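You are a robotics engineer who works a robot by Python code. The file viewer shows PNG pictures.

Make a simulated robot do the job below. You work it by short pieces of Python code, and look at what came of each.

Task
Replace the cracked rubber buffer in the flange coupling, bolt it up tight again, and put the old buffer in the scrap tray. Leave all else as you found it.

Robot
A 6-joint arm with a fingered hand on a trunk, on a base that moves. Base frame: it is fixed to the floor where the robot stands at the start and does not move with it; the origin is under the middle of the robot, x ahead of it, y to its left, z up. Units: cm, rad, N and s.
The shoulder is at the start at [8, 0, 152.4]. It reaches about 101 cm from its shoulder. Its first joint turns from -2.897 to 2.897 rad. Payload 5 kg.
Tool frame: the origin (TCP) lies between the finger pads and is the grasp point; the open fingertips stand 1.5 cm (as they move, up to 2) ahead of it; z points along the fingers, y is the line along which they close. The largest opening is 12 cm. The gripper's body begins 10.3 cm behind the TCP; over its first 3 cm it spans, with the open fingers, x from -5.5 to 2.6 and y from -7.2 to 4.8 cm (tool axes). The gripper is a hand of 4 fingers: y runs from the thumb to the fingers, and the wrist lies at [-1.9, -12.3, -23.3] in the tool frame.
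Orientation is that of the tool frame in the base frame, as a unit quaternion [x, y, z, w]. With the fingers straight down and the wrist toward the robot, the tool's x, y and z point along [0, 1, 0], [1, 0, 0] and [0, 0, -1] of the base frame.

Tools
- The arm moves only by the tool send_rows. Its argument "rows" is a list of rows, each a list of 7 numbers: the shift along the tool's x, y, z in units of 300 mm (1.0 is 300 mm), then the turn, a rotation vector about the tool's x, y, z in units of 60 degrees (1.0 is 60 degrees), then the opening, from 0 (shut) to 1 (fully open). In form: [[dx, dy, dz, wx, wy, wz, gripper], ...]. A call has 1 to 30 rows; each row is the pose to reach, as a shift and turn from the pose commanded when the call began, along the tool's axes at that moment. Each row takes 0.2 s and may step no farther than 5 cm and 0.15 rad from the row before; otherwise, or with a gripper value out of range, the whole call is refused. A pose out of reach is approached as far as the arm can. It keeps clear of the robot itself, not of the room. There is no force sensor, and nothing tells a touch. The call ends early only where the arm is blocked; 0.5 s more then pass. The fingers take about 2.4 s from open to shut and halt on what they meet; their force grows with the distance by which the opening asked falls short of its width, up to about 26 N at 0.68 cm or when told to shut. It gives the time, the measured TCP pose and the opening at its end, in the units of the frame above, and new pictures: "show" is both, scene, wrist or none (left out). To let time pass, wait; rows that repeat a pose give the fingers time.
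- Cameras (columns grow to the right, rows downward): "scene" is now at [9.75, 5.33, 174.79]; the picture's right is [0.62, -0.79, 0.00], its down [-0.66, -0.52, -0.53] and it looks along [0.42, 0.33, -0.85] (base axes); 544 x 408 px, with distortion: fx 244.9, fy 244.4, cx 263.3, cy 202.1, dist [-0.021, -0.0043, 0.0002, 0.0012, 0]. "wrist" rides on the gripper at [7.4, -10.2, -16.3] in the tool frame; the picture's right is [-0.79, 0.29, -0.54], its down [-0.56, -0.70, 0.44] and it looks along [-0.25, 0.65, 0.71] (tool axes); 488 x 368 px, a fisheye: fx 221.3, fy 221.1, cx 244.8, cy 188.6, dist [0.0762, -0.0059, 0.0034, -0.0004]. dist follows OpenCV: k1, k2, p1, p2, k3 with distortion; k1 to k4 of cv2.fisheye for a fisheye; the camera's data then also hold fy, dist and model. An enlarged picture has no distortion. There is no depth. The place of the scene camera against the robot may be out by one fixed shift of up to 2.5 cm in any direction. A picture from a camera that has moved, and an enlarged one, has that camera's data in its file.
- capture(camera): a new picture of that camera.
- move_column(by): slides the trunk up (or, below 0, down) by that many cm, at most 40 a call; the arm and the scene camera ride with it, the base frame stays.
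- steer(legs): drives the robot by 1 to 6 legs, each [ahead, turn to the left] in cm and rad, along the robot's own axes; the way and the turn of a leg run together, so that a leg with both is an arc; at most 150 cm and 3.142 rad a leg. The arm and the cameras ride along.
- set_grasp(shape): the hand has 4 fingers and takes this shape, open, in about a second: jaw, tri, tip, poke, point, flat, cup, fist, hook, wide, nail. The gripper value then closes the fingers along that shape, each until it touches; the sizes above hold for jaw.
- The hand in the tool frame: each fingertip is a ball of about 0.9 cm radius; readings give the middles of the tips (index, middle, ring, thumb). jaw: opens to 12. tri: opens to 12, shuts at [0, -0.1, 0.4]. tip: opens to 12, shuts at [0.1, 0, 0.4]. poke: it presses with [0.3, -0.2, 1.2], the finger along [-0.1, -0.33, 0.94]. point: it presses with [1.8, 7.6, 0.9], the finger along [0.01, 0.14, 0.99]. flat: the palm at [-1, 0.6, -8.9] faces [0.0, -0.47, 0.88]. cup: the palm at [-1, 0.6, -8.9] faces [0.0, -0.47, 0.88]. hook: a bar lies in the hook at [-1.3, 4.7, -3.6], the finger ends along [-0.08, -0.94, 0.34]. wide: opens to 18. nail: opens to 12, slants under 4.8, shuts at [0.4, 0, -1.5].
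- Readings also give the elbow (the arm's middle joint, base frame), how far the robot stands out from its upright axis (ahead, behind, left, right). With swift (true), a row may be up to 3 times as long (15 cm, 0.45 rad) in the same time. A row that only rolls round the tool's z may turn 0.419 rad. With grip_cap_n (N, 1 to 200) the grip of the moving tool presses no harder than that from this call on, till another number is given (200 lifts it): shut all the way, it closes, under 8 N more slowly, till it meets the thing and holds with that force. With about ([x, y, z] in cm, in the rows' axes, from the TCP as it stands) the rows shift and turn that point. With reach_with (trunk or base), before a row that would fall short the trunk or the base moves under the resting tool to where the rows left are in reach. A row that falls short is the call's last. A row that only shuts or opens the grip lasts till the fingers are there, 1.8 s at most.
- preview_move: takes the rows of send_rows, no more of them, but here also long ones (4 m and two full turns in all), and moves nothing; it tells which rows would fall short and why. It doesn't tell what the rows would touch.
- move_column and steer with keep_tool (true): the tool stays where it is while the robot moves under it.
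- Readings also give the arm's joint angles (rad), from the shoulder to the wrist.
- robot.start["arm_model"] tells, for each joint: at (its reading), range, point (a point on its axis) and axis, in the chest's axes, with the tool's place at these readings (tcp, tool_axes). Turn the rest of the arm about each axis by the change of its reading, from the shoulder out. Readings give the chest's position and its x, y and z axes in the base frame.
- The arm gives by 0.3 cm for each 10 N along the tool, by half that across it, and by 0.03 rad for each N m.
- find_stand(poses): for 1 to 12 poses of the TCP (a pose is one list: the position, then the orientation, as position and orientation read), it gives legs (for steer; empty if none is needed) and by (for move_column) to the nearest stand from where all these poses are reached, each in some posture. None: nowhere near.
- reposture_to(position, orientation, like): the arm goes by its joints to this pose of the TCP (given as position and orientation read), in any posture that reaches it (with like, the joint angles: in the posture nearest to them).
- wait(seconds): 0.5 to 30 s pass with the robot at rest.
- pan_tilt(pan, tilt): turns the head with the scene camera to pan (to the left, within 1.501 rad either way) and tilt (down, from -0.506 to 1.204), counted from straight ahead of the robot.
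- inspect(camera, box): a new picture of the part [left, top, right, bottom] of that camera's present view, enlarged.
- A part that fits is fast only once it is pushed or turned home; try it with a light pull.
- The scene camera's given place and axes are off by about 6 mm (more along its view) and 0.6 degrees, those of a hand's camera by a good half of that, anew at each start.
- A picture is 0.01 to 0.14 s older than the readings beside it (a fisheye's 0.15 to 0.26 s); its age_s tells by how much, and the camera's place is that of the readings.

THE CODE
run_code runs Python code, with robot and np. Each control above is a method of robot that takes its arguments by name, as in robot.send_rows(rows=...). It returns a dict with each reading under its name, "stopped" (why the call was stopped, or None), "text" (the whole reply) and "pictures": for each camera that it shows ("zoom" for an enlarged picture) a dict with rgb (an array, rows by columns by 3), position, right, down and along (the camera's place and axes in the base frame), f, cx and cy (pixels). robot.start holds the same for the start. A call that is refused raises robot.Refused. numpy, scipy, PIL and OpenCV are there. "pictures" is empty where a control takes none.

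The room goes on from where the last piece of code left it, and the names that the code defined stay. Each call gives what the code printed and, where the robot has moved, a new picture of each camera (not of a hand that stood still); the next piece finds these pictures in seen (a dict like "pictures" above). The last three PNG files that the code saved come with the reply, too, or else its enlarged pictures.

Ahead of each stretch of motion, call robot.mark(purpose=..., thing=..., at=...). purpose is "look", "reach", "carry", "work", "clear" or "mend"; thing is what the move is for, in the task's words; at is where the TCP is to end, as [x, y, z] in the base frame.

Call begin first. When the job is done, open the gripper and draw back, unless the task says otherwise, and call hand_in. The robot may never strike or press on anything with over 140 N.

Request:
begin()

```text
The code runs in /workdir/runs/start0.
time_s: 0.0
position: [8.69, 58.98, 106.91]
orientation: [0.707, 0.707, 0.001, -0.001]
grip_width: 11.98
shape: jaw
fingertips: [[0.84, 6.79, 0.4], [-1.43, 6.89, 0.55], [-3.68, 6.93, -0.07], [-0.02, -6.88, 0.23]]
joint angles: [-1.772, 0.576, 0.0, 1.401, -0.71, -2.011, 1.47]
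elbow: [2.85, 24.7, 120.49]
trunk travel left (down, up): [-80.3, 3.7]
robot x, y, heading: [-0.0, 0.32, -0.001]
stands out: [29.6, 29.6, 68.1, 33.8]
chest position: [-0.09, 0.03, 152.32]
chest axes: [[1.0, 0.0, 0.0], [0.0, 1.0, -0.0002], [0.0, 0.0002, 1.0]]
head pan, tilt: [0.667, 1.007]
at 0 s; pictures: scene, wrist
```

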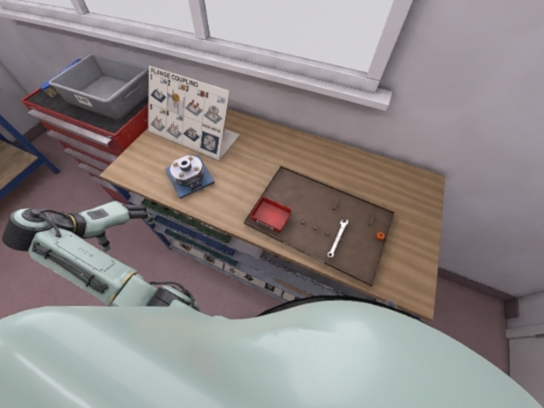

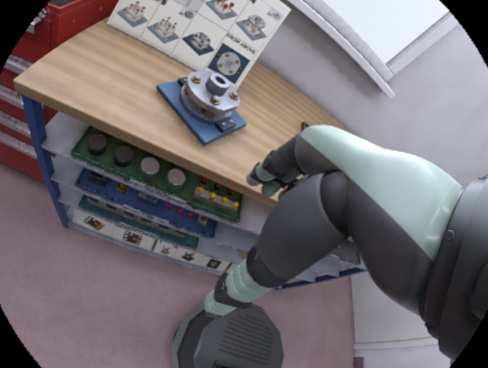

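```python
print(robot.start.keys())
for k,v in robot.start.items():
    if k not in('pictures',): print(k,v)
for c,p in robot.start['pictures'].items():
    print(c,{k:v for k,v in p.items() if k!='rgb'})
r=robot.inspect(camera='scene',box=[140,60,240,160])
r=robot.inspect(camera='scene',box=[155,145,225,205])
r=robot.inspect(camera='scene',box=[240,160,400,290])
```

```text
dict_keys(['stopped', 'text', 'time_s', 'position', 'orientation', 'grip_width', 'shape', 'fingertips', 'joint angles', 'elbow', 'trunk travel left (down, up)', 'robot x, y, heading', 'stands out', 'chest position', 'chest axes', 'head pan, tilt', 'pictures', 'arm_model'])
stopped None
text time_s: 0.0
position: [8.69, 58.98, 106.91]
orientation: [0.707, 0.707, 0.001, -0.001]
grip_width: 11.98
shape: jaw
fingertips: [[0.84, 6.79, 0.4], [-1.43, 6.89, 0.55], [-3.68, 6.93, -0.07], [-0.02, -6.88, 0.23]]
joint angles: [-1.772, 0.576, 0.0, 1.401, -0.71, -2.011, 1.47]
elbow: [2.85, 24.7, 120.49]
trunk travel left (down, up): [-80.3, 3.7]
robot x, y, heading: [-0.0, 0.32, -0.001]
stands out: [29.6, 29.6, 68.1, 33.8]
chest position: [-0.09, 0.03, 152.32]
chest axes: [[1.0, 0.0, 0.0], [0.0, 1.0, -0.0002], [0.0, 0.0002, 1.0]]
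head pan, tilt: [0.667, 1.007]
time_s 0.0
position [8.69, 58.98, 106.91]
orientation [0.707, 0.707, 0.001, -0.001]
grip_width 11.98
shape jaw
fingertips [[0.84, 6.79, 0.4], [-1.43, 6.89, 0.55], [-3.68, 6.93, -0.07], [-0.02, -6.88, 0.23]]
joint angles [-1.772, 0.576, 0.0, 1.401, -0.71, -2.011, 1.47]
elbow [2.85, 24.7, 120.49]
trunk travel left (down, up) [-80.3, 3.7]
robot x, y, heading [-0.0, 0.32, -0.001]
stands out [29.6, 29.6, 68.1, 33.8]
chest position [-0.09, 0.03, 152.32]
chest axes [[1.0, 0.0, 0.0], [0.0, 1.0, -0.0002], [0.0, 0.0002, 1.0]]
head pan, tilt [0.667, 1.007]
arm_model {'at': [-1.77151, 0.57544, 0.0, 1.40063, -0.70965, -2.0101, 1.47009], 'range': [[-2.86234, 2.86234], [-1.15192, 2.16421], [0.0, 0.0], [0.03491, 2.56563], [-2.86234, 2.86234], [-2.00713, 2.00713], [-3.00197, 3.00197]], 'point': [[8.0, -0.03, 10.51], [8.0, -0.03, 0.01], [6.67, 6.48, -10.24], [2.93, 24.87, -32.03], [0.63, 36.16, -31.3], [-3.6, 56.97, -22.18], [0.61, 56.97, -27.77]], 'axis': [[0.0, 0.0002, -1.0], [0.9799, 0.1994, 0.0001], [0.0, 0.0, 0.0], [0.9799, 0.1994, 0.0001], [-0.1833, 0.9004, 0.3946], [0.7946, -0.1006, 0.5987], [0.6018, 0.0002, -0.7987]], 'slides': [False, False, False, False, False, False, False], 'tcp': [8.69, 58.92, -45.48], 'tool_axes': [[-0.0001, 1.0, 0.0002], [1.0, 0.0001, 0.0], [0.0, 0.0002, -1.0]]}
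scene {'position': array([  9.75,   5.33, 174.79]), 'right': array([ 6.182e-01, -7.860e-01,  1.000e-04]), 'down': array([-0.6643, -0.5226, -0.5344]), 'along': array([ 0.4201,  0.3303, -0.8452]), 'f': 244.9, 'cx': 263.3, 'cy': 202.1, 'fy': 244.4, 'dist': array([-0.021 , -0.0043,  0.0002,  0.0012,  0.    ]), 'model': 'radial', 'age_s': 0.106}
wrist {'position': array([ -1.58,  66.24, 123.13]), 'right': array([ 0.2872, -0.7897,  0.5423]), 'down': array([-0.7012, -0.5589, -0.4426]), 'along': array([ 0.6526, -0.253 , -0.7142]), 'f': 221.3, 'cx': 244.8, 'cy': 188.6, 'fy': 221.1, 'dist': array([ 0.0762, -0.0059,  0.0034, -0.0004]), 'model': 'fisheye', 'age_s': 0.179}
at 0 s; pictures: 002_zoom.png, 003_zoom.png, 004_zoom.png
```

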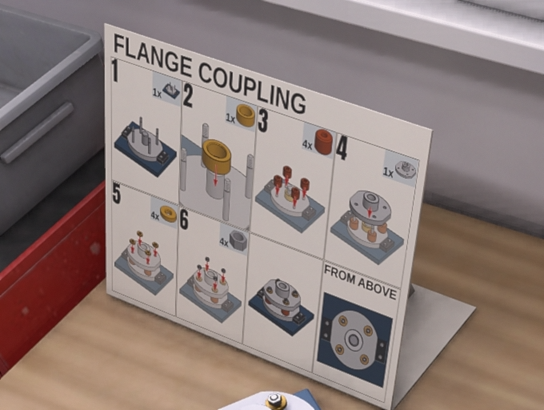

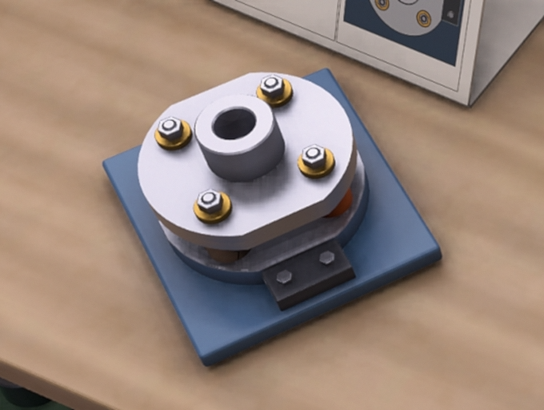

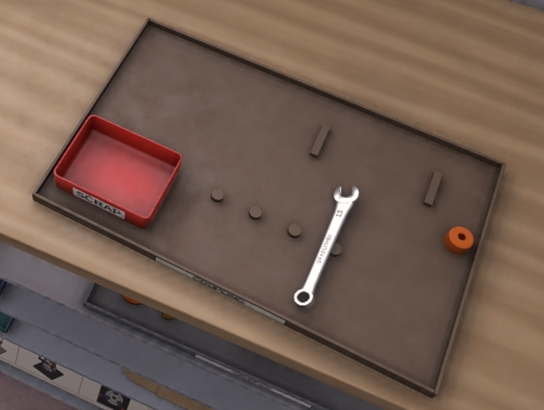

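```python
from PIL import Image
def show(r,name,scale=2,cam='zoom'):
    im=Image.fromarray(r['pictures'][cam]['rgb'])
    im=im.resize((im.width*scale,im.height*scale),Image.LANCZOS); im.save(name)
r=robot.inspect(camera='scene',box=[145,68,205,113]); show(r,'a.png')
print({k:v for k,v in r['pictures']['zoom'].items() if k!='rgb'})
r=robot.inspect(camera='scene',box=[170,85,240,160]); show(r,'b.png')
r=robot.inspect(camera='wrist',box=[160,55,260,135]); show(r,'c.png')
print({k:v for k,v in r['pictures']['zoom'].items() if k!='rgb'})
```

```text
{'position': array([  9.75,   5.33, 174.79]), 'right': array([ 6.182e-01, -7.860e-01,  1.000e-04]), 'down': array([-0.6643, -0.5226, -0.5344]), 'along': array([ 0.4201,  0.3303, -0.8452]), 'f': 2154.2, 'cx': 1058.5, 'cy': 1198.9, 'age_s': 0.106}
{'position': array([ -1.58,  66.24, 123.13]), 'right': array([ 0.2872, -0.7897,  0.5423]), 'down': array([-0.7012, -0.5589, -0.4426]), 'along': array([ 0.6526, -0.253 , -0.7142]), 'f': 940.0, 'cx': 416.4, 'cy': 688.1, 'age_s': 0.179}
at 0 s; pictures: a.png, b.png, c.png
```

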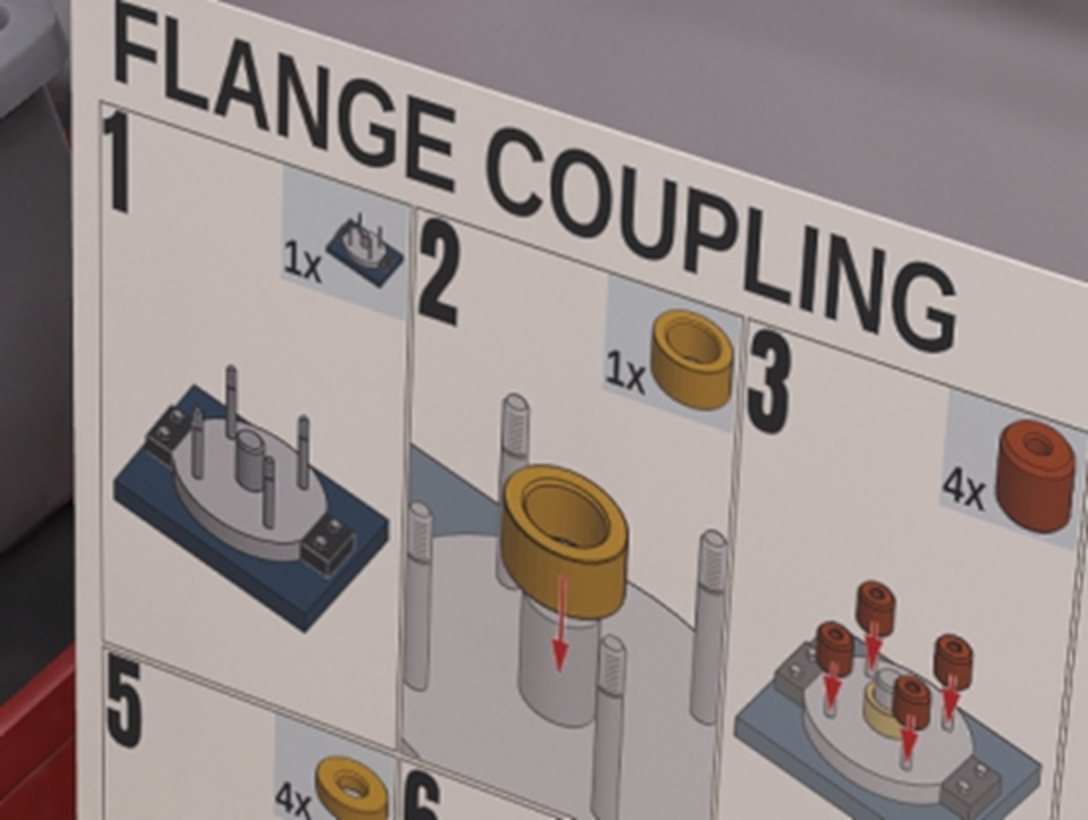

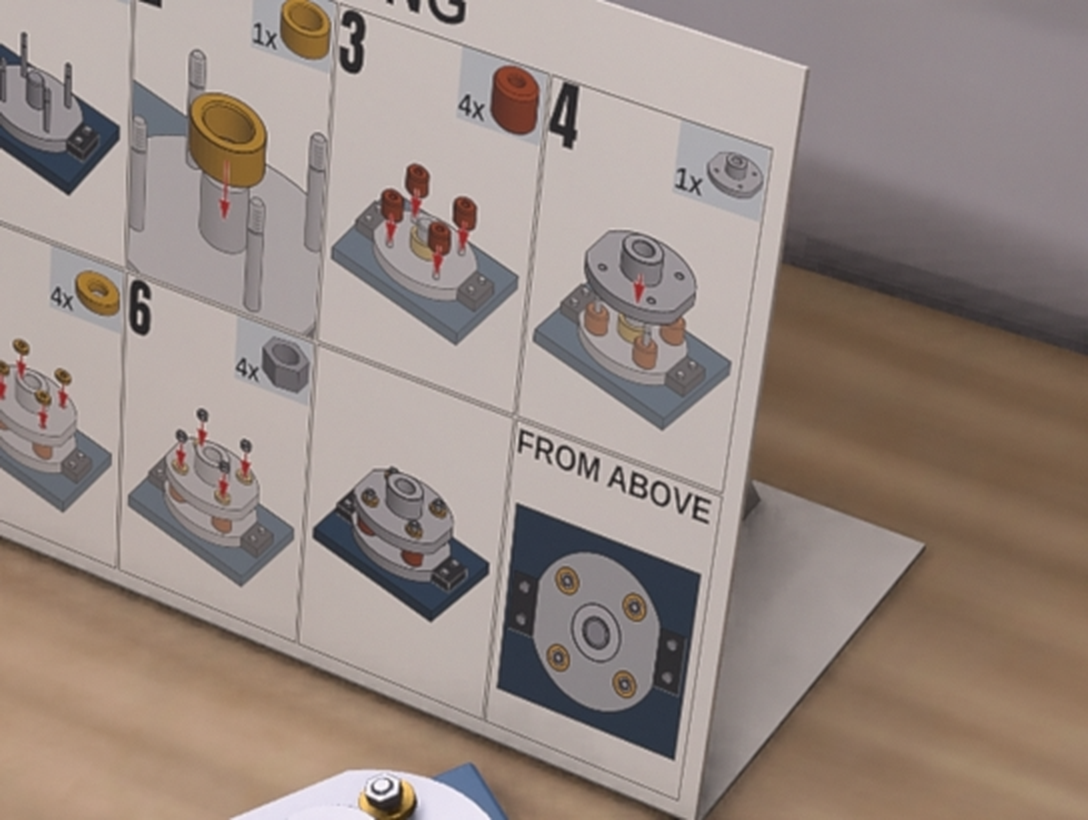

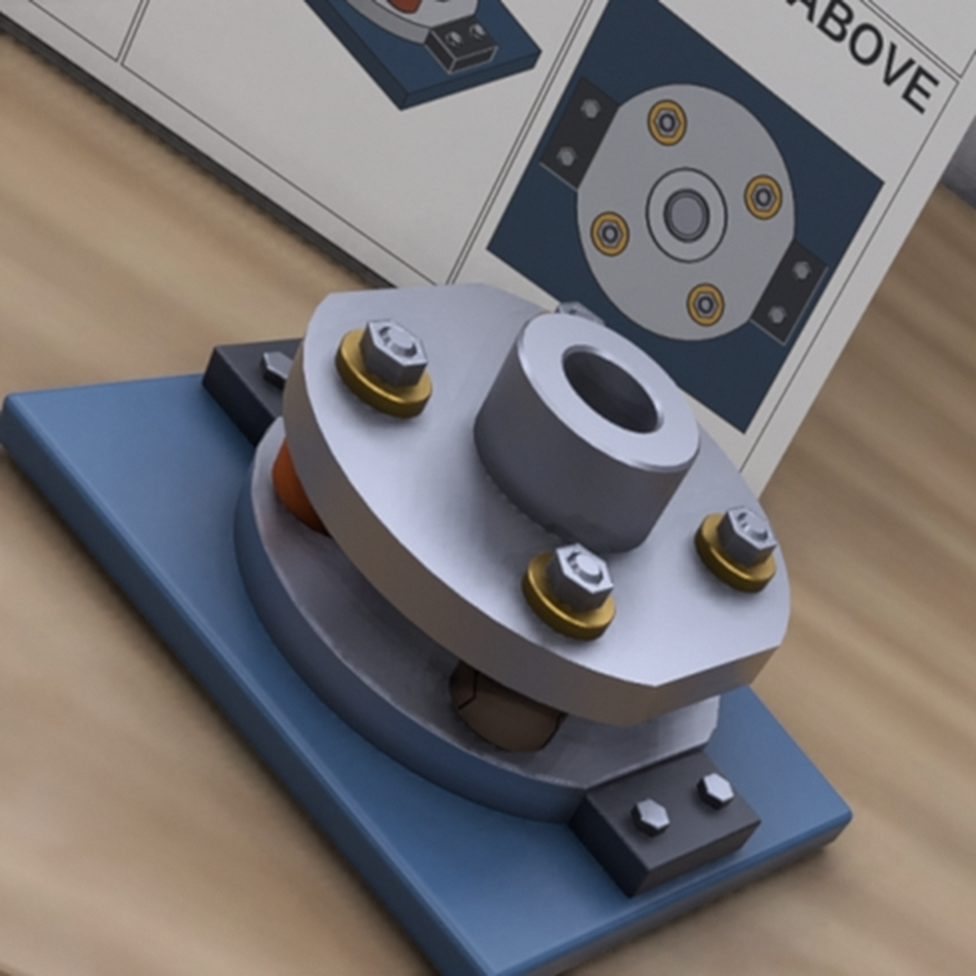

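```python
import cv2
from scipy.spatial.transform import Rotation as Rot
from scipy.optimize import least_squares
np.set_printoptions(precision=3,suppress=True,linewidth=160)
def camR(p): return np.array([p['right'],p['down'],p['along']]).T
def ray(p,u,v):
    if 'dist' in p and p.get('model') in('radial','fisheye'):
        K=np.array([[p['f'],0,p['cx']],[0,p['fy'],p['cy']],[0,0,1.]])
        pt=np.array([[[u,v]]],float)
        n=(cv2.fisheye.undistortPoints(pt,K,np.array(p['dist'])) if p['model']=='fisheye' else cv2.undistortPoints(pt,K,np.array(p['dist'])))[0,0]
        d=np.array([n[0],n[1],1])
    else: d=np.array([(u-p['cx'])/p['f'],(v-p['cy'])/p['f'],1])
    d=camR(p)@d
    return np.array(p['position'],float),d/np.linalg.norm(d)
def proj(p,X):
    X=np.atleast_2d(X); c=(X-p['position'])@camR(p)
    if 'dist' in p and p.get('model') in('radial','fisheye'):
        K=np.array([[p['f'],0,p['cx']],[0,p['fy'],p['cy']],[0,0,1.]])
        if p['model']=='fisheye': return cv2.fisheye.projectPoints(c.reshape(-1,1,3),np.zeros(3),np.zeros(3),K,np.array(p['dist']))[0].reshape(-1,2)
        return cv2.projectPoints(c,np.zeros(3),np.zeros(3),K,np.array(p['dist']))[0].reshape(-1,2)
    return np.c_[p['f']*c[:,0]/c[:,2]+p['cx'],p['f']*c[:,1]/c[:,2]+p['cy']]
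def onz(p,u,v,z):
    o,d=ray(p,u,v); return o+d*(z-o[2])/d[2]
def tri(rays):
    A=np.zeros((3,3));b=np.zeros(3)
    for o,d in rays:
        M=np.eye(3)-np.outer(d,d);A+=M;b+=M@o
    X=np.linalg.solve(A,b)
    return X,[round(float(np.linalg.norm(np.cross(X-o,d))),2) for o,d in rays]
W0=r['pictures']['zoom']
r=robot.inspect(camera='scene',box=[155,145,225,205]); S0=r['pictures']['zoom']; show(r,'a.png')
print(S0['rgb'].shape,W0['rgb'].shape)
pairs={'n_near':((209,200),(586/2,567/2)),'n_left':((171,127),(399/2,339/2)),'n_right':((314,155),(751/2,524/2)),'hub':((234,123),(611/2,388/2)),
'plate_near':((203,359),(480/2,975/2)),'plate_left':((104,161),(8/2,396/2)),'plate_right':((440,252),(850/2,811/2))}
for k,(s,w) in pairs.items(): print(k,tri([ray(S0,*s),ray(W0,*w)]))
r=robot.inspect(camera='scene',box=[315,195,395,265]); S1=r['pictures']['zoom']; show(r,'b.png')
r=robot.inspect(camera='scene',box=[245,185,335,265]); S2=r['pictures']['zoom']; show(r,'c.png')
```

```text
(410, 544, 3) (488, 488, 3)
n_near (array([38.049, 70.173, 97.397]), [0.02, 0.02])
n_left (array([40.51 , 76.478, 97.335]), [0.06, 0.06])
n_right (array([44.385, 67.885, 97.327]), [0.03, 0.03])
hub (array([42.426, 72.229, 98.841]), [0.03, 0.03])
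plate_near (array([32.041, 66.833, 90.607]), [0.1, 0.1])
plate_left (array([38.341, 83.476, 90.882]), [0.03, 0.03])
plate_right (array([46.705, 61.025, 90.902]), [0.11, 0.11])
at 0 s; pictures: a.png, b.png, c.png
```

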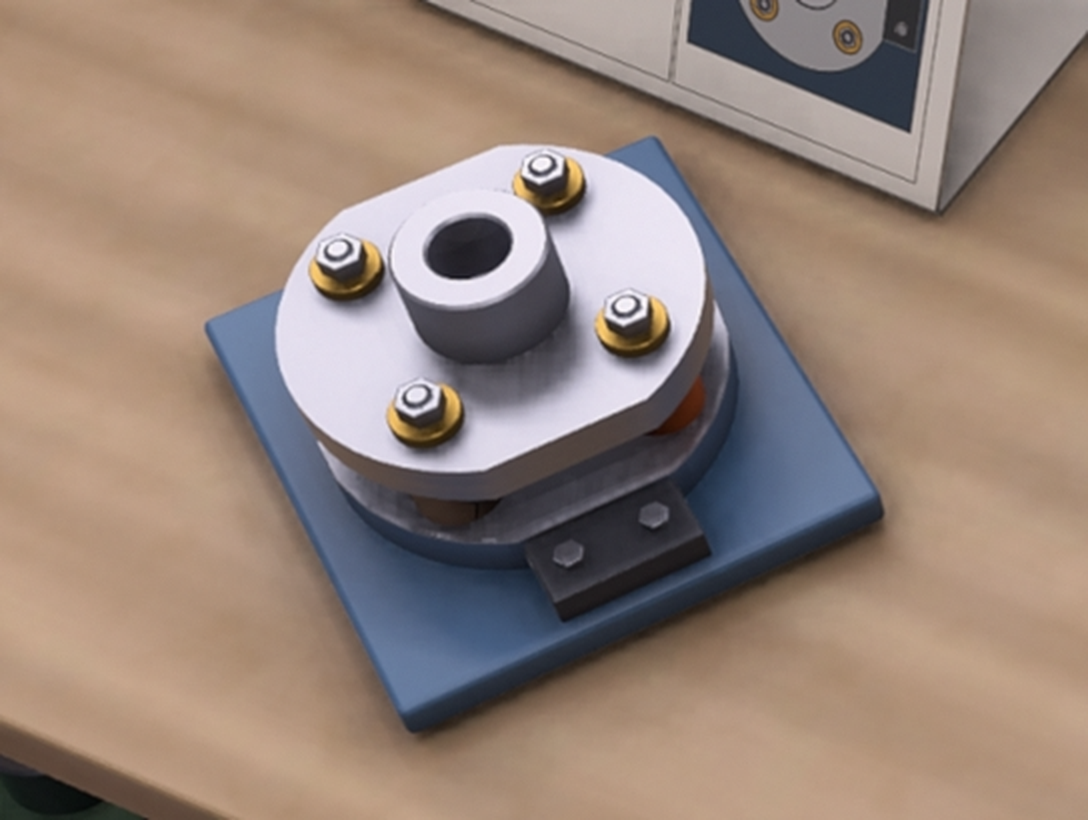

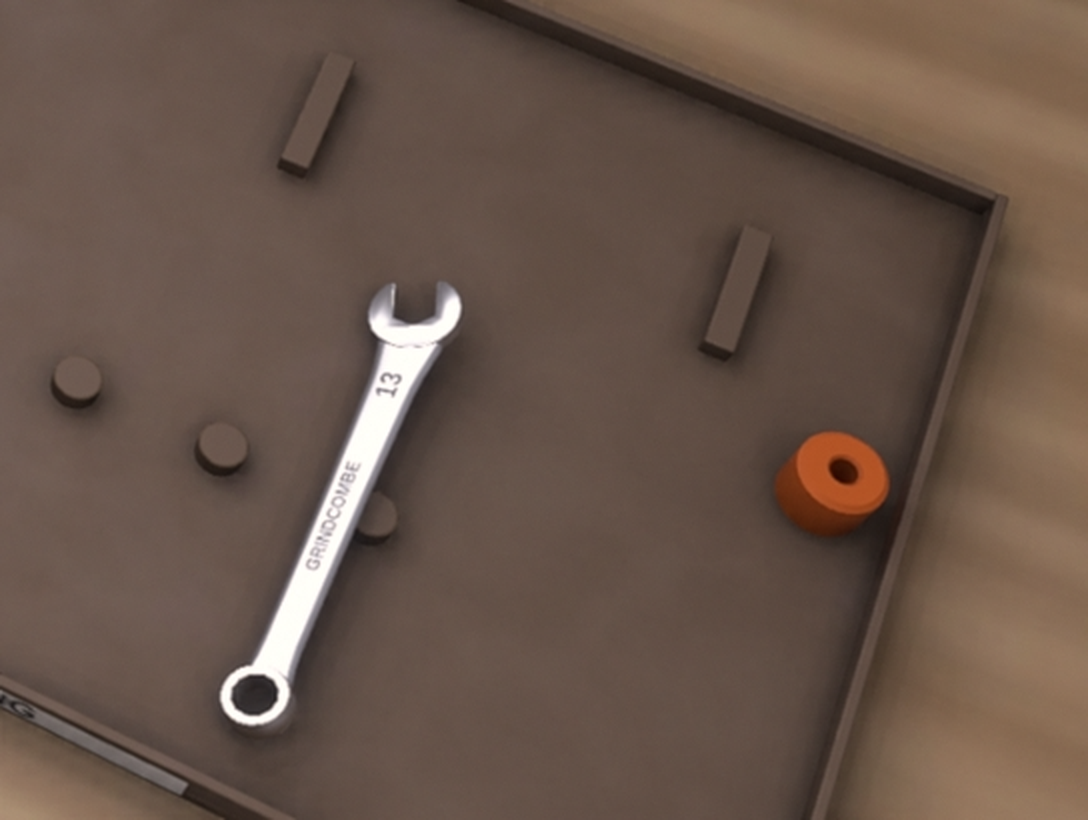

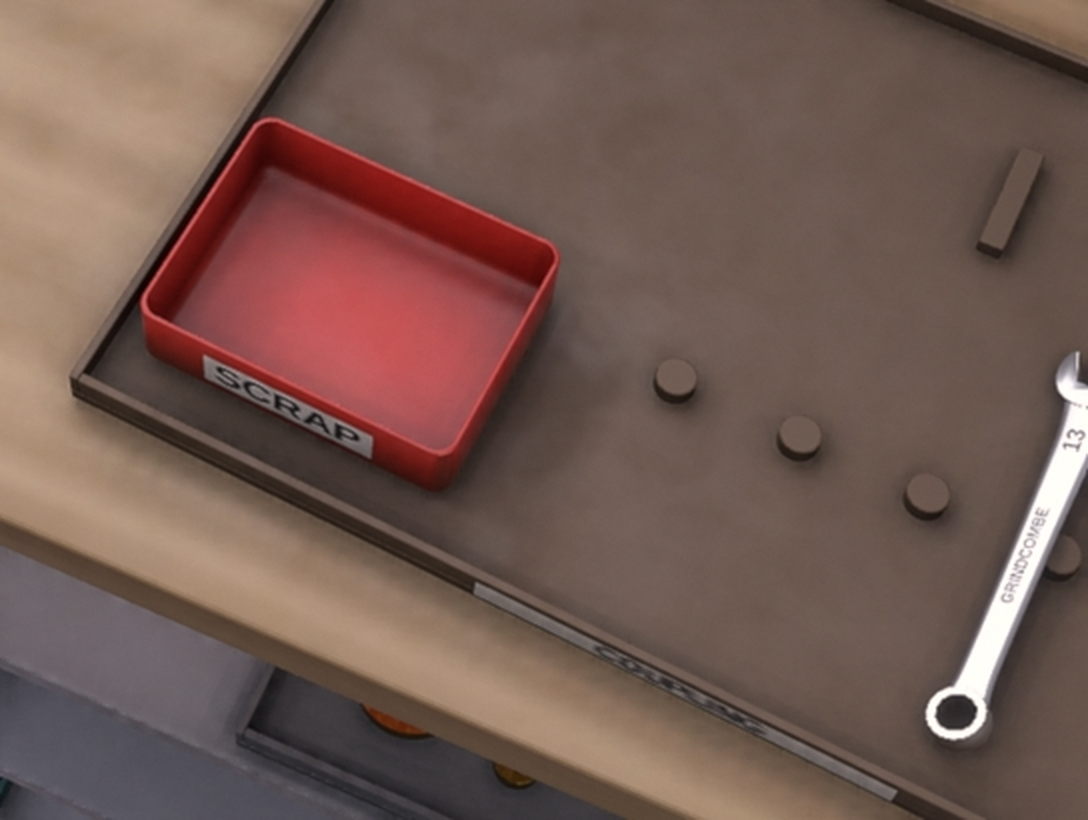

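```python
for k,(u,v,z) in {'ring':(255,694,91),'open':(415,305,90.6),'buf':(843,470,92.4),'peg2':(77,378,90.6),'peg3':(222,445,90.6),'peg4':(375,516,90.6),'bar1a':(340,58,90.6),'bar1b':(293,165,90.6),'bar2a':(757,230,90.6),'bar2b':(716,347,90.6),'matcorner':(1003,198,90.8)}.items():
    print(k,onz(S1,u/2,v/2,z))
for k,(u,v,z) in {'peg1':(675,377,90.6),'t1':(268,120,93),'t2':(560,248,93),'t3':(450,458,93),'t4':(142,305,93),'matc':(72,378,90.8)}.items():
    print(k,onz(S2,u/2,v/2,z))
P0=robot.start['pictures']['scene']
for k,(u,v) in {'bench_fl':(100,176),'bench_fr':(433,319),'bench_br':(444,176),'cardL':(148,130),'cardR':(219,160),'cardback':(240,135)}.items(): print(k,onz(P0,u,v,89.6))
r=robot.inspect(camera='scene',box=[322,243,342,263]); show(r,'a.png')
r=robot.inspect(camera='scene',box=[332,212,356,236]); show(r,'b.png')
r=robot.inspect(camera='scene',box=[120,190,400,330]); show(r,'c.png')
```

```text
ring [48.742  5.515 91.   ]
open [64.097  8.121 90.6  ]
buf [66.034 -5.381 92.4  ]
peg2 [54.799 15.563 90.6  ]
peg3 [55.642 10.588 90.6  ]
peg4 [56.497  5.481 90.6  ]
bar1a [71.251 14.904 90.6  ]
bar1b [66.365 14.027 90.6  ]
bar2a [73.845  0.371 90.6  ]
bar2b [68.856 -0.465 90.6  ]
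matcorner [80.049 -5.675 90.8  ]
peg1 [53.937 20.556 90.6  ]
t1 [52.33  38.949 93.   ]
t2 [54.609 26.601 93.   ]
t3 [44.879 24.704 93.   ]
t4 [42.866 37.513 93.   ]
matc [39.685 38.436 90.8  ]
bench_fl [ 17.781 104.649  89.6  ]
bench_fr [ 50.777 -31.395  89.6  ]
bench_br [112.866 -16.243  89.6  ]
cardL [ 49.976 111.995  89.6  ]
cardR [57.569 69.025 89.6  ]
cardback [76.114 72.334 89.6  ]
at 0 s; pictures: a.png, b.png, c.png
```

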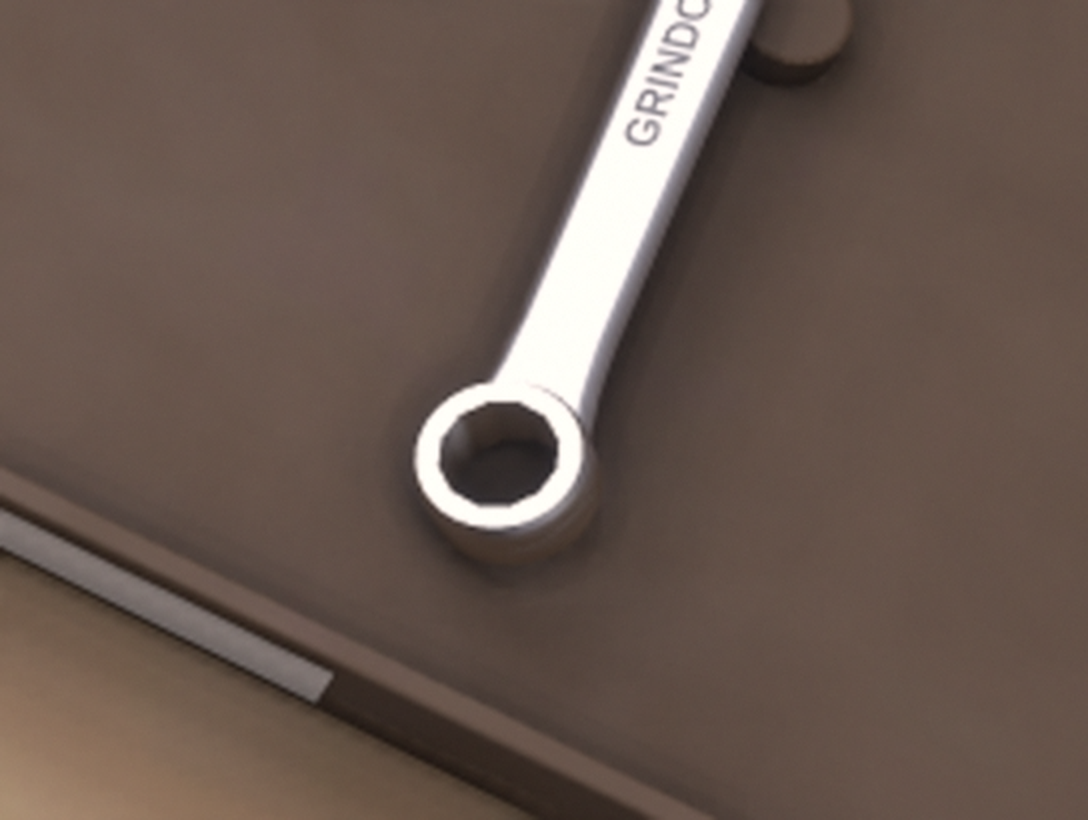

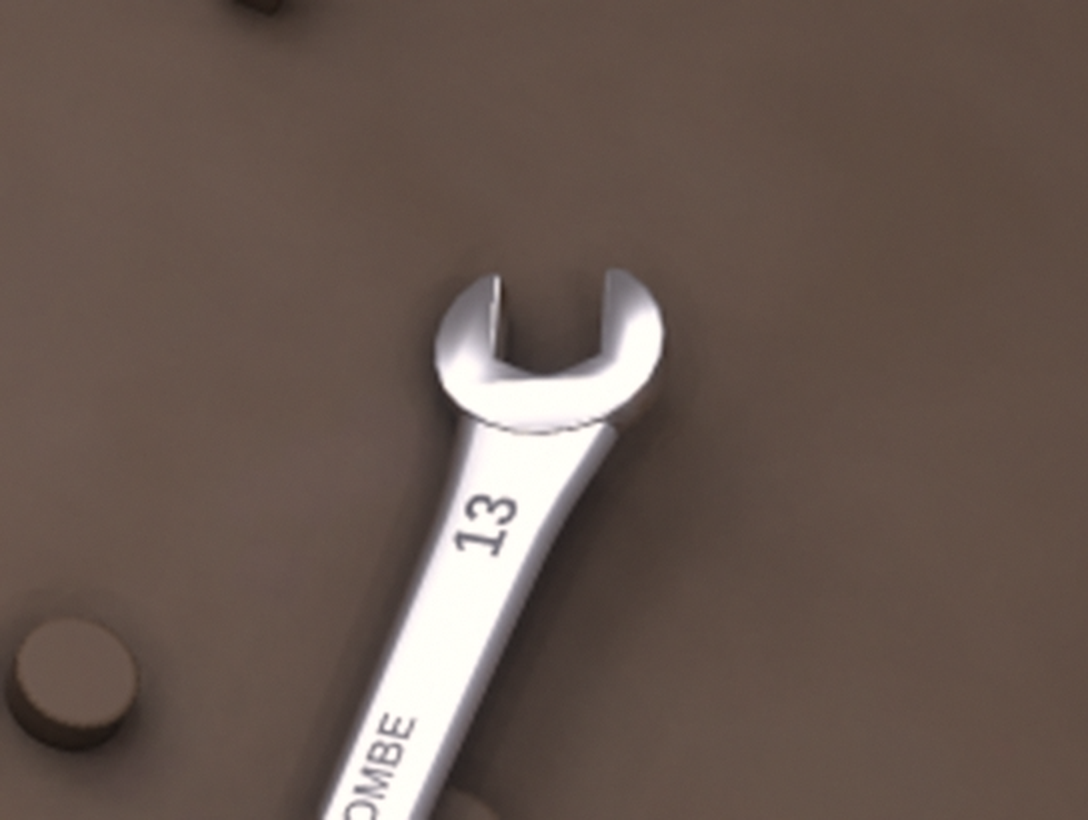

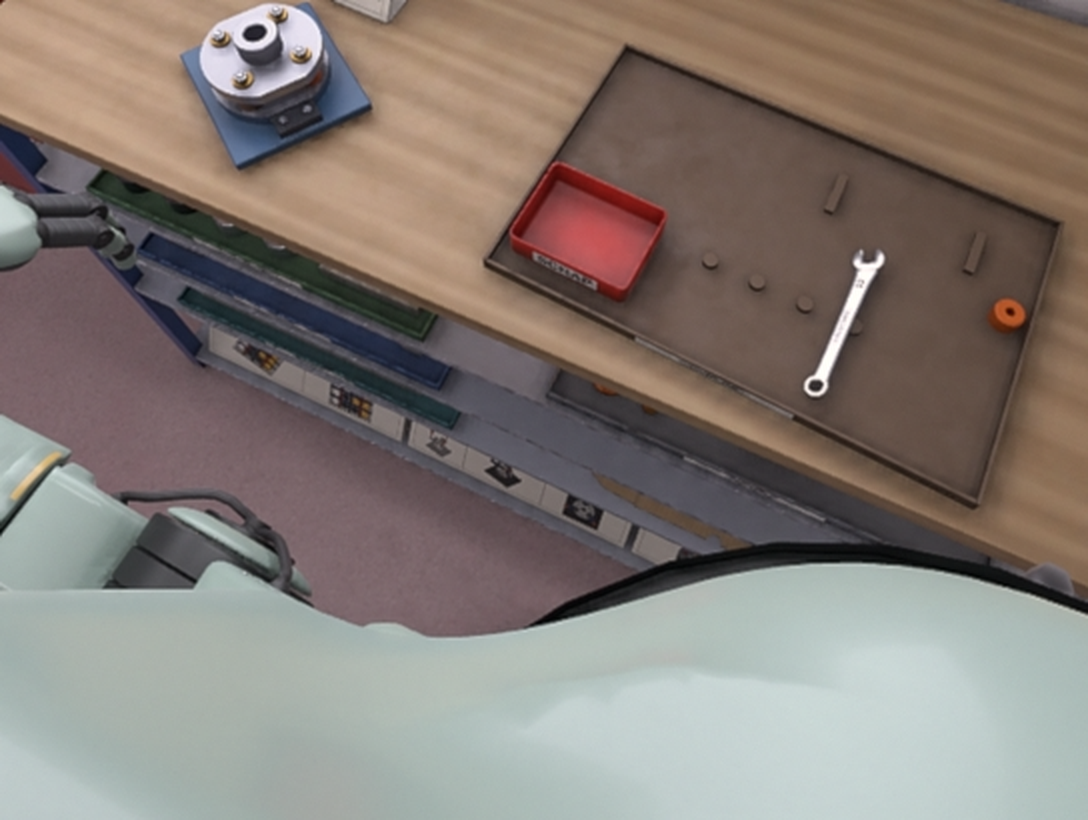

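```python
AM=robot.start['arm_model']
q0=np.array(AM['at']);PT=np.array(AM['point']);AX=np.array(AM['axis']);RG=np.array(AM['range'])
T0=np.array(AM['tcp']);R0=np.array(AM['tool_axes']).T
def fk(q,pts=False):
    R=np.eye(3);t=np.zeros(3);J=[]
    for i in range(7):
        J.append(R@PT[i]+t)
        if i==2: continue
        Ri=Rot.from_rotvec(AX[i]/np.linalg.norm(AX[i])*(q[i]-q0[i])).as_matrix()
        t=t+R@(PT[i]-Ri@PT[i]);R=R@Ri
    return (R@T0+t,R@R0,np.array(J)) if pts else (R@T0+t,R@R0)
def Ryaw(a):
    # tool z down, tool y at azimuth a
    y=np.array([np.cos(a),np.sin(a),0]);z=np.array([0,0,-1.]);return np.array([np.cross(y,z),y,z]).T
idx=[0,1,3,4,5,6]
def ik(p,R,qi):
    def f(x):
        q=np.zeros(7);q[idx]=x;pp,RR=fk(q);return np.r_[pp-p,30*Rot.from_matrix(RR@R.T).as_rotvec()]
    s=least_squares(f,np.clip(np.array(qi)[idx],RG[idx,0]+1e-4,RG[idx,1]-1e-4),bounds=(RG[idx,0],RG[idx,1]))
    q=np.zeros(7);q[idx]=s.x;return q,np.linalg.norm(s.fun)
qs=np.array([0,0.8,0,1.0,0,-1.0,0.])
for dz in(-55,-58.5):
  for d in(35,45,52,58,64,70):
    p=np.array([8+d,0,dz]);out=[]
    qc,e=ik(p,Ryaw(0),qs)
    for sg in(1,-1):
        q=qc.copy();a=0
        while a<200:
            q2,e=ik(p,Ryaw(np.radians(sg*(a+5))),q)
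            if e>0.05:break
            q=q2;a+=5
        out.append((sg*a,q.round(2)))
    print(dz,d,qc.round(2),out)
r=robot.inspect(camera='scene',box=[70,185,160,255]); show(r,'a.png')
r=robot.inspect(camera='wrist',box=[230,130,330,210]); show(r,'b.png')
r=robot.inspect(camera='wrist',box=[180,240,290,330]); show(r,'c.png')
```

```text
-55 35 [ 0.08 -0.35  0.    2.27  0.05 -1.27 -0.08] [(80, array([ 0.34,  0.  ,  0.  ,  1.95,  0.7 , -1.97, -1.46])), (-80, array([-0.36, -0.09,  0.  ,  2.05, -0.7 , -1.99,  1.48]))]
-55 45 [ 0.06 -0.1   0.    2.06  0.04 -1.31 -0.06] [(95, array([ 0.25,  0.3 ,  0.  ,  1.56,  0.68, -2.  , -1.66])), (-90, array([-0.28,  0.19,  0.  ,  1.72, -0.69, -2.  ,  1.58]))]
-55 52 [ 0.05  0.07  0.    1.87  0.03 -1.29 -0.05] [(110, array([ 0.19,  0.56,  0.  ,  1.15,  0.6 , -2.  , -1.93])), (-100, array([-0.23,  0.41,  0.  ,  1.4 , -0.65, -2.  ,  1.76]))]
-55 58 [ 0.04  0.21  0.    1.69  0.03 -1.25 -0.04] [(130, array([ 0.12,  0.98,  0.  ,  0.35,  0.44, -1.8 , -2.39])), (-150, array([-0.12,  1.04,  0.  ,  0.21, -0.25, -1.84,  2.74]))]
-55 64 [ 0.04  0.36  0.    1.47  0.02 -1.19 -0.04] [(95, array([ 0.18,  1.04,  0.  ,  0.21,  0.62, -1.47, -1.97])), (-110, array([-0.18,  0.93,  0.  ,  0.45, -0.55, -1.71,  2.12]))]
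-55 70 [ 0.03  0.52  0.    1.21  0.02 -1.09 -0.04] [(65, array([ 0.18,  0.94,  0.  ,  0.42,  0.66, -1.25, -1.49])), (-85, array([-0.18,  1.04,  0.  ,  0.21, -0.66, -1.37,  1.84]))]
-58.5 35 [ 0.08 -0.37  0.    2.18  0.06 -1.16 -0.09] [(90, array([ 0.32,  0.03,  0.  ,  1.81,  0.67, -1.98, -1.66])), (-90, array([-0.36, -0.06,  0.  ,  1.91, -0.67, -2.01,  1.68]))]
-58.5 45 [ 0.06 -0.12  0.    1.97  0.04 -1.21 -0.06] [(105, array([ 0.22,  0.34,  0.  ,  1.4 ,  0.62, -1.99, -1.87])), (-95, array([-0.27,  0.2 ,  0.  ,  1.6 , -0.66, -1.97,  1.72]))]
-58.5 52 [ 0.05  0.05  0.    1.79  0.03 -1.19 -0.05] [(135, array([ 0.12,  0.69,  0.  ,  0.81,  0.42, -2.  , -2.39])), (-110, array([-0.22,  0.46,  0.  ,  1.21, -0.59, -1.99,  1.99]))]
-58.5 58 [ 0.04  0.2   0.    1.6   0.03 -1.16 -0.04] [(115, array([ 0.16,  0.88,  0.  ,  0.44,  0.53, -1.7 , -2.2 ])), (-135, array([-0.15,  0.92,  0.  ,  0.36, -0.37, -1.81,  2.52]))]
-58.5 64 [ 0.04  0.35  0.    1.38  0.03 -1.09 -0.04] [(85, array([ 0.19,  0.91,  0.  ,  0.37,  0.65, -1.4 , -1.82])), (-100, array([-0.19,  0.85,  0.  ,  0.5 , -0.6 , -1.61,  1.99]))]
-58.5 70 [ 0.03  0.52  0.    1.11  0.02 -0.99 -0.04] [(55, array([ 0.17,  0.85,  0.  ,  0.49,  0.65, -1.13, -1.35])), (-75, array([-0.17,  0.9 ,  0.  ,  0.4 , -0.67, -1.3 ,  1.67]))]
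at 0 s; pictures: a.png, b.png, c.png
```

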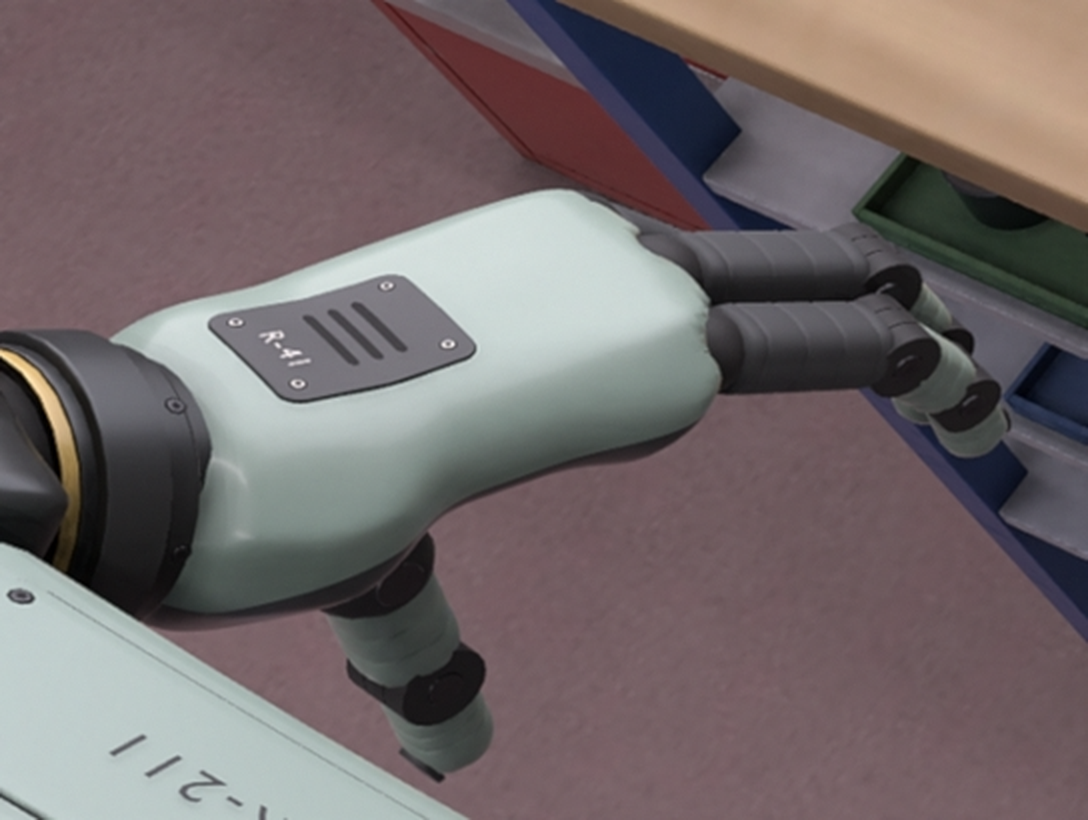

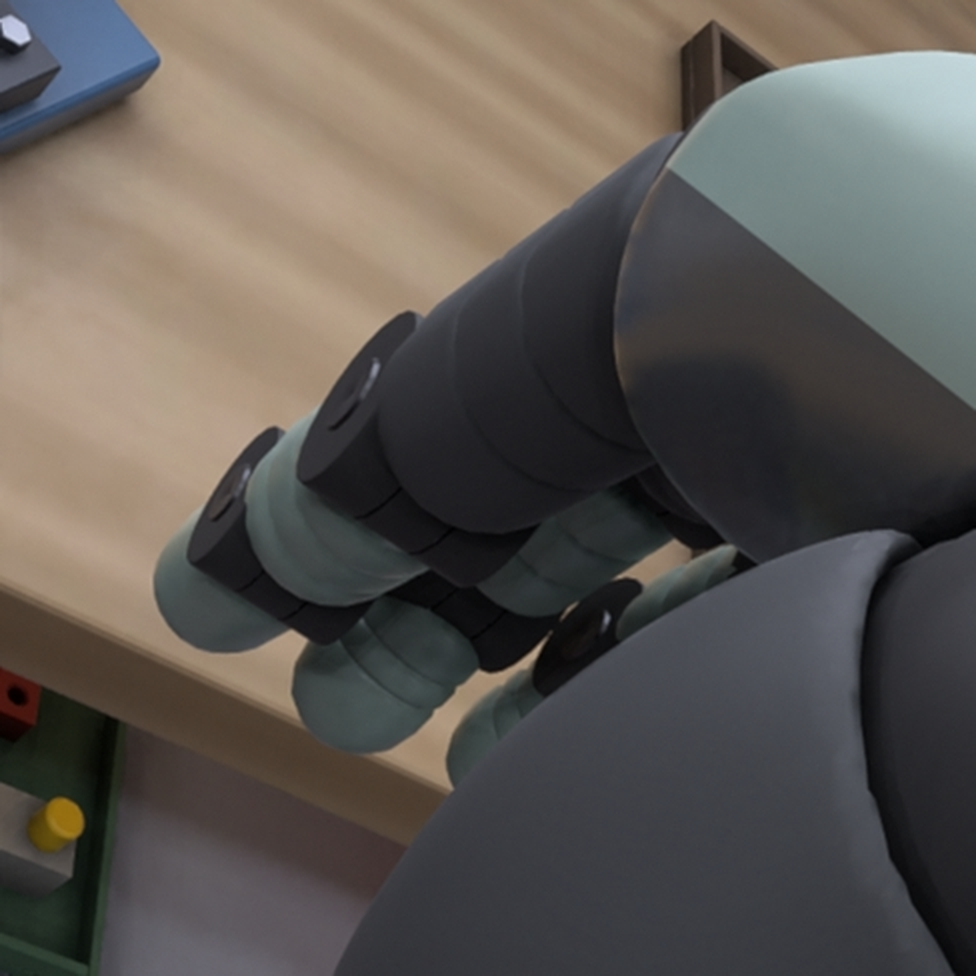

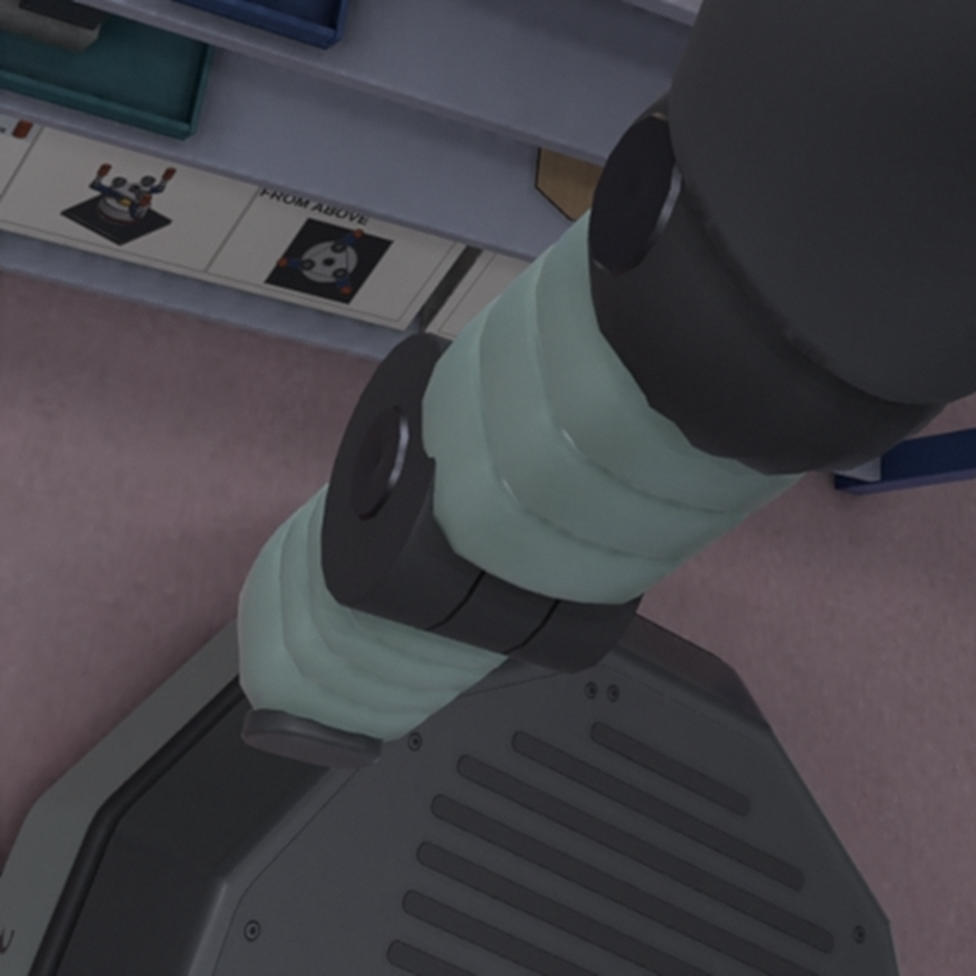

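```python
import time
last=dict(robot.start)
def meas(r=None):
    r=r or last
    return np.array(r['position'],float),Rot.from_quat(r['orientation']).as_matrix()
cmd={'p':meas()[0],'R':Ryaw(0),'g':1.0}
LOG=[]
def yaw_of(R): return np.degrees(np.arctan2(R[1,1],R[0,1]))
def RY(d): return Ryaw(np.radians(d))
def mkrows(poses):
    rows=[]
    for p,R,g in poses:
        d=cmd['R'].T@(np.array(p)-cmd['p'])/30
        w=Rot.from_matrix(cmd['R'].T@R).as_rotvec()/(np.pi/3)
        rows.append([float(x) for x in (*d,*w,min(1,max(0,g)))])
    return rows
def status(r=None):
    r=r or last
    p,R=meas(r)
    print('t',r['time_s'],'pos',p,'yaw %.2f'%yaw_of(R),'z-axis',R[:,2],'err',p-cmd['p'],'grip',r['grip_width'],'stopped',r['stopped'])
def send(poses,quiet=False,**kw):
    global last
    for i in range(0,len(poses),30):
        ch=poses[i:i+30]
        r=robot.send_rows(rows=mkrows(ch),**kw); last=r; LOG.append({k:v for k,v in r.items() if k!='pictures'})
        cmd.update(p=np.array(ch[-1][0],float),R=ch[-1][1],g=ch[-1][2])
        if r['stopped']:
            print('STOPPED',r['text']); cmd['p'],cmd['R']=meas(r); break
    if not quiet: status()
    return r
from scipy.interpolate import PchipInterpolator
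def path(wps,v=4.0,w=0.13,nmin=1,ease=True,start=None):
    # wps: (pos, yaw deg or R, grip); smooth curve from the commanded pose through them
    s0=start or (cmd['p'],cmd['R'],cmd['g'])
    P=[np.array(s0[0],float)];Rs=[s0[1]];G=[s0[2]]
    for p,R,g in wps:
        P.append(np.array(p,float));Rs.append(RY(R) if np.isscalar(R) else R);G.append(G[-1] if g is None else g)
    Y=np.degrees(np.unwrap([np.radians(yaw_of(R)) for R in Rs]))
    TL=[Rot.from_matrix(RY(y).T@R).as_rotvec() for y,R in zip(Y,Rs)]
    X=np.c_[np.array(P),Y,np.array(TL),G]
    def cost(D): return np.maximum(np.linalg.norm(D[:,:3],axis=1)/v,np.hypot(np.radians(D[:,3]),np.linalg.norm(D[:,4:7],axis=1))/w)
    s=np.r_[0,np.cumsum(cost(np.diff(X,axis=0))+1e-3)]
    F=PchipInterpolator(s,X);ss=np.linspace(0,s[-1],600);XX=F(ss)
    c=np.r_[0,np.cumsum(cost(np.diff(XX,axis=0))+1e-7)];L=c[-1]
    n=max(nmin,int(np.ceil(L+(1.6 if ease and L>1.5 else 0))))
    wt=np.ones(n)
    if ease and n>=4: wt[0]=0.5;wt[-1]=0.3;wt[-2]=0.7
    cc=np.cumsum(wt)/wt.sum()*L
    out=F(np.interp(cc,c,ss));out[-1]=X[-1]
    return [(o[:3],RY(o[3])@Rot.from_rotvec(o[4:7]).as_matrix(),float(o[7])) for o in out]
def prev(poses):
    r=robot.preview_move(rows=mkrows(poses)); print(len(poses),r['text']); return r
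r=robot.inspect(camera='scene',box=[322,243,342,263]); Z=r['pictures']['zoom']; print(Z['f'],Z['rgb'].shape)
a=onz(Z,415/2,460/2,91);b=onz(Z,585/2,450/2,91);c=onz(Z,440/2,460/2,91);d=onz(Z,560/2,450/2,91);print(np.linalg.norm(a-b),np.linalg.norm(c-d))
print('hub',np.linalg.norm(onz(S0,391/2,262/2,98.84)-onz(S0,549/2,238/2,98.84)))
print('washer',np.linalg.norm(onz(S0,387/2,412/2,96.5)-onz(S0,464/2,408/2,96.5)))
print('far nut',onz(S0,543/2,166/2,97.35))
pp=path([((32,46,106),15,0.8),((50,22,103),70,0.5),((56.4,6.8,99),99.6,0.35)])
prev(pp)
```

```text
3507.2 (410, 544, 3)
2.1378336595132166 1.5174181367815713
hub 4.703006382752517
washer 2.2950194125186596
far nut [46.782 74.227 97.35 ]
21 every row is in reach
fingertips at the last pose, as now bent (base frame): [[54.5, 13.3, 98.6], [56.6, 13.8, 98.5], [58.8, 14.2, 99.0], [57.6, 0.0, 98.8]]
at 0 s; pictures: scene, wrist, 017_zoom.png
```

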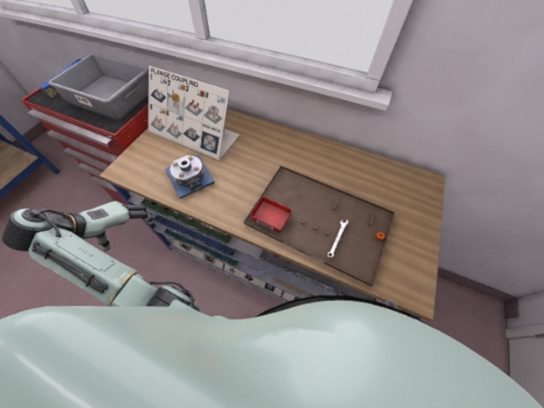

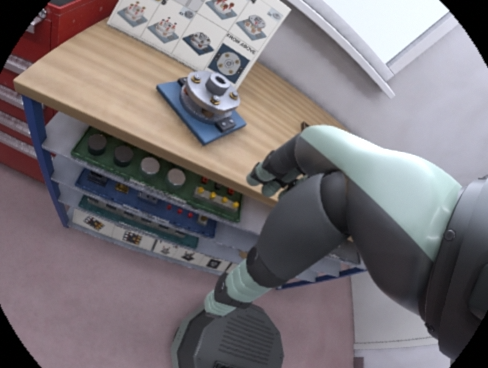

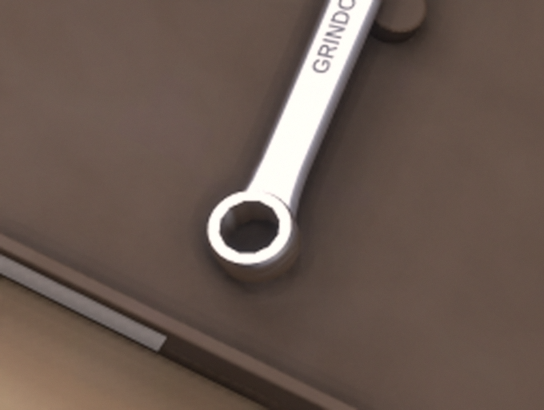

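```python
robot.mark(purpose='reach',thing='spanner',at=[58.6,7.2,91.0])
last=robot.set_grasp(shape='tri'); print(last['fingertips'])
pp=path([((32,46,106),15,0.75),((51,23,102.5),70,0.45),((58.6,7.2,97),99.6,0.30)])
r=send(pp,show='both'); print(r['text'])
```

```text
[[1.07, 6.86, 0.36], [-1.12, 6.88, 0.48], [-3.29, -0.92, -6.31], [0.11, -7.03, 0.25]]
t 5.6 pos [58.67  7.1  96.97] yaw 99.64 z-axis [ 0.004  0.    -1.   ] err [ 0.07 -0.1  -0.03] grip 3.6 stopped None
time_s: 5.6
position: [58.67, 7.1, 96.97]
orientation: [-0.084, 0.996, 0.0, 0.002]
grip_width: 3.6
shape: tri
fingertips: [[1.06, 2.52, 0.4], [-1.11, 2.62, 0.47], [-3.35, -0.75, -6.64], [-0.01, -2.47, 0.27]]
joint angles: [0.086, 0.436, 0.0, 1.342, 0.66, -1.885, -1.648]
elbow: [28.56, -1.95, 117.15]
joints allow a turn about the tool's z of: [3.316, -0.349]
trunk travel left (down, up): [-80.3, 3.7]
robot x, y, heading: [-0.0, 0.32, -0.001]
stands out: [67.1, 29.6, 33.8, 33.8]
chest position: [-0.08, 0.0, 152.32]
chest axes: [[1.0, 0.0, -0.0001], [0.0, 1.0, 0.0], [0.0001, 0.0, 1.0]]
head pan, tilt: [0.667, 1.007]
at 6 s; pictures: scene, wrist
```

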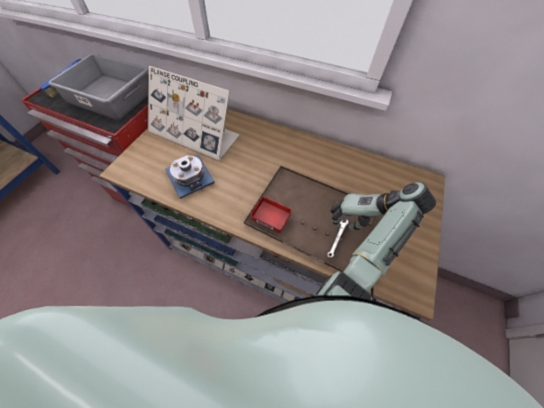

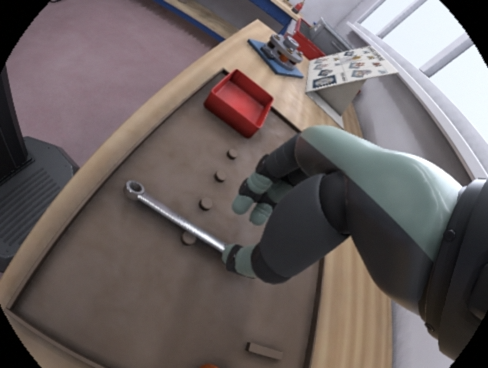

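```python
def zoom(cam,box,name=None,scale=2):
    r=robot.inspect(camera=cam,box=[int(round(b)) for b in box]); p=r['pictures']['zoom']
    p['tcp'],p['Rt']=meas()
    if name: show(r,name,scale)
    return p
W1=zoom('wrist',[115,150,245,280],'a.png')
W1b=zoom('wrist',[115,168,160,213],'b.png')
S3=zoom('scene',[318,198,382,262],'c.png')
print(W1b['f'])
```

```text
1820.5
at 6 s; pictures: a.png, b.png, c.png
```

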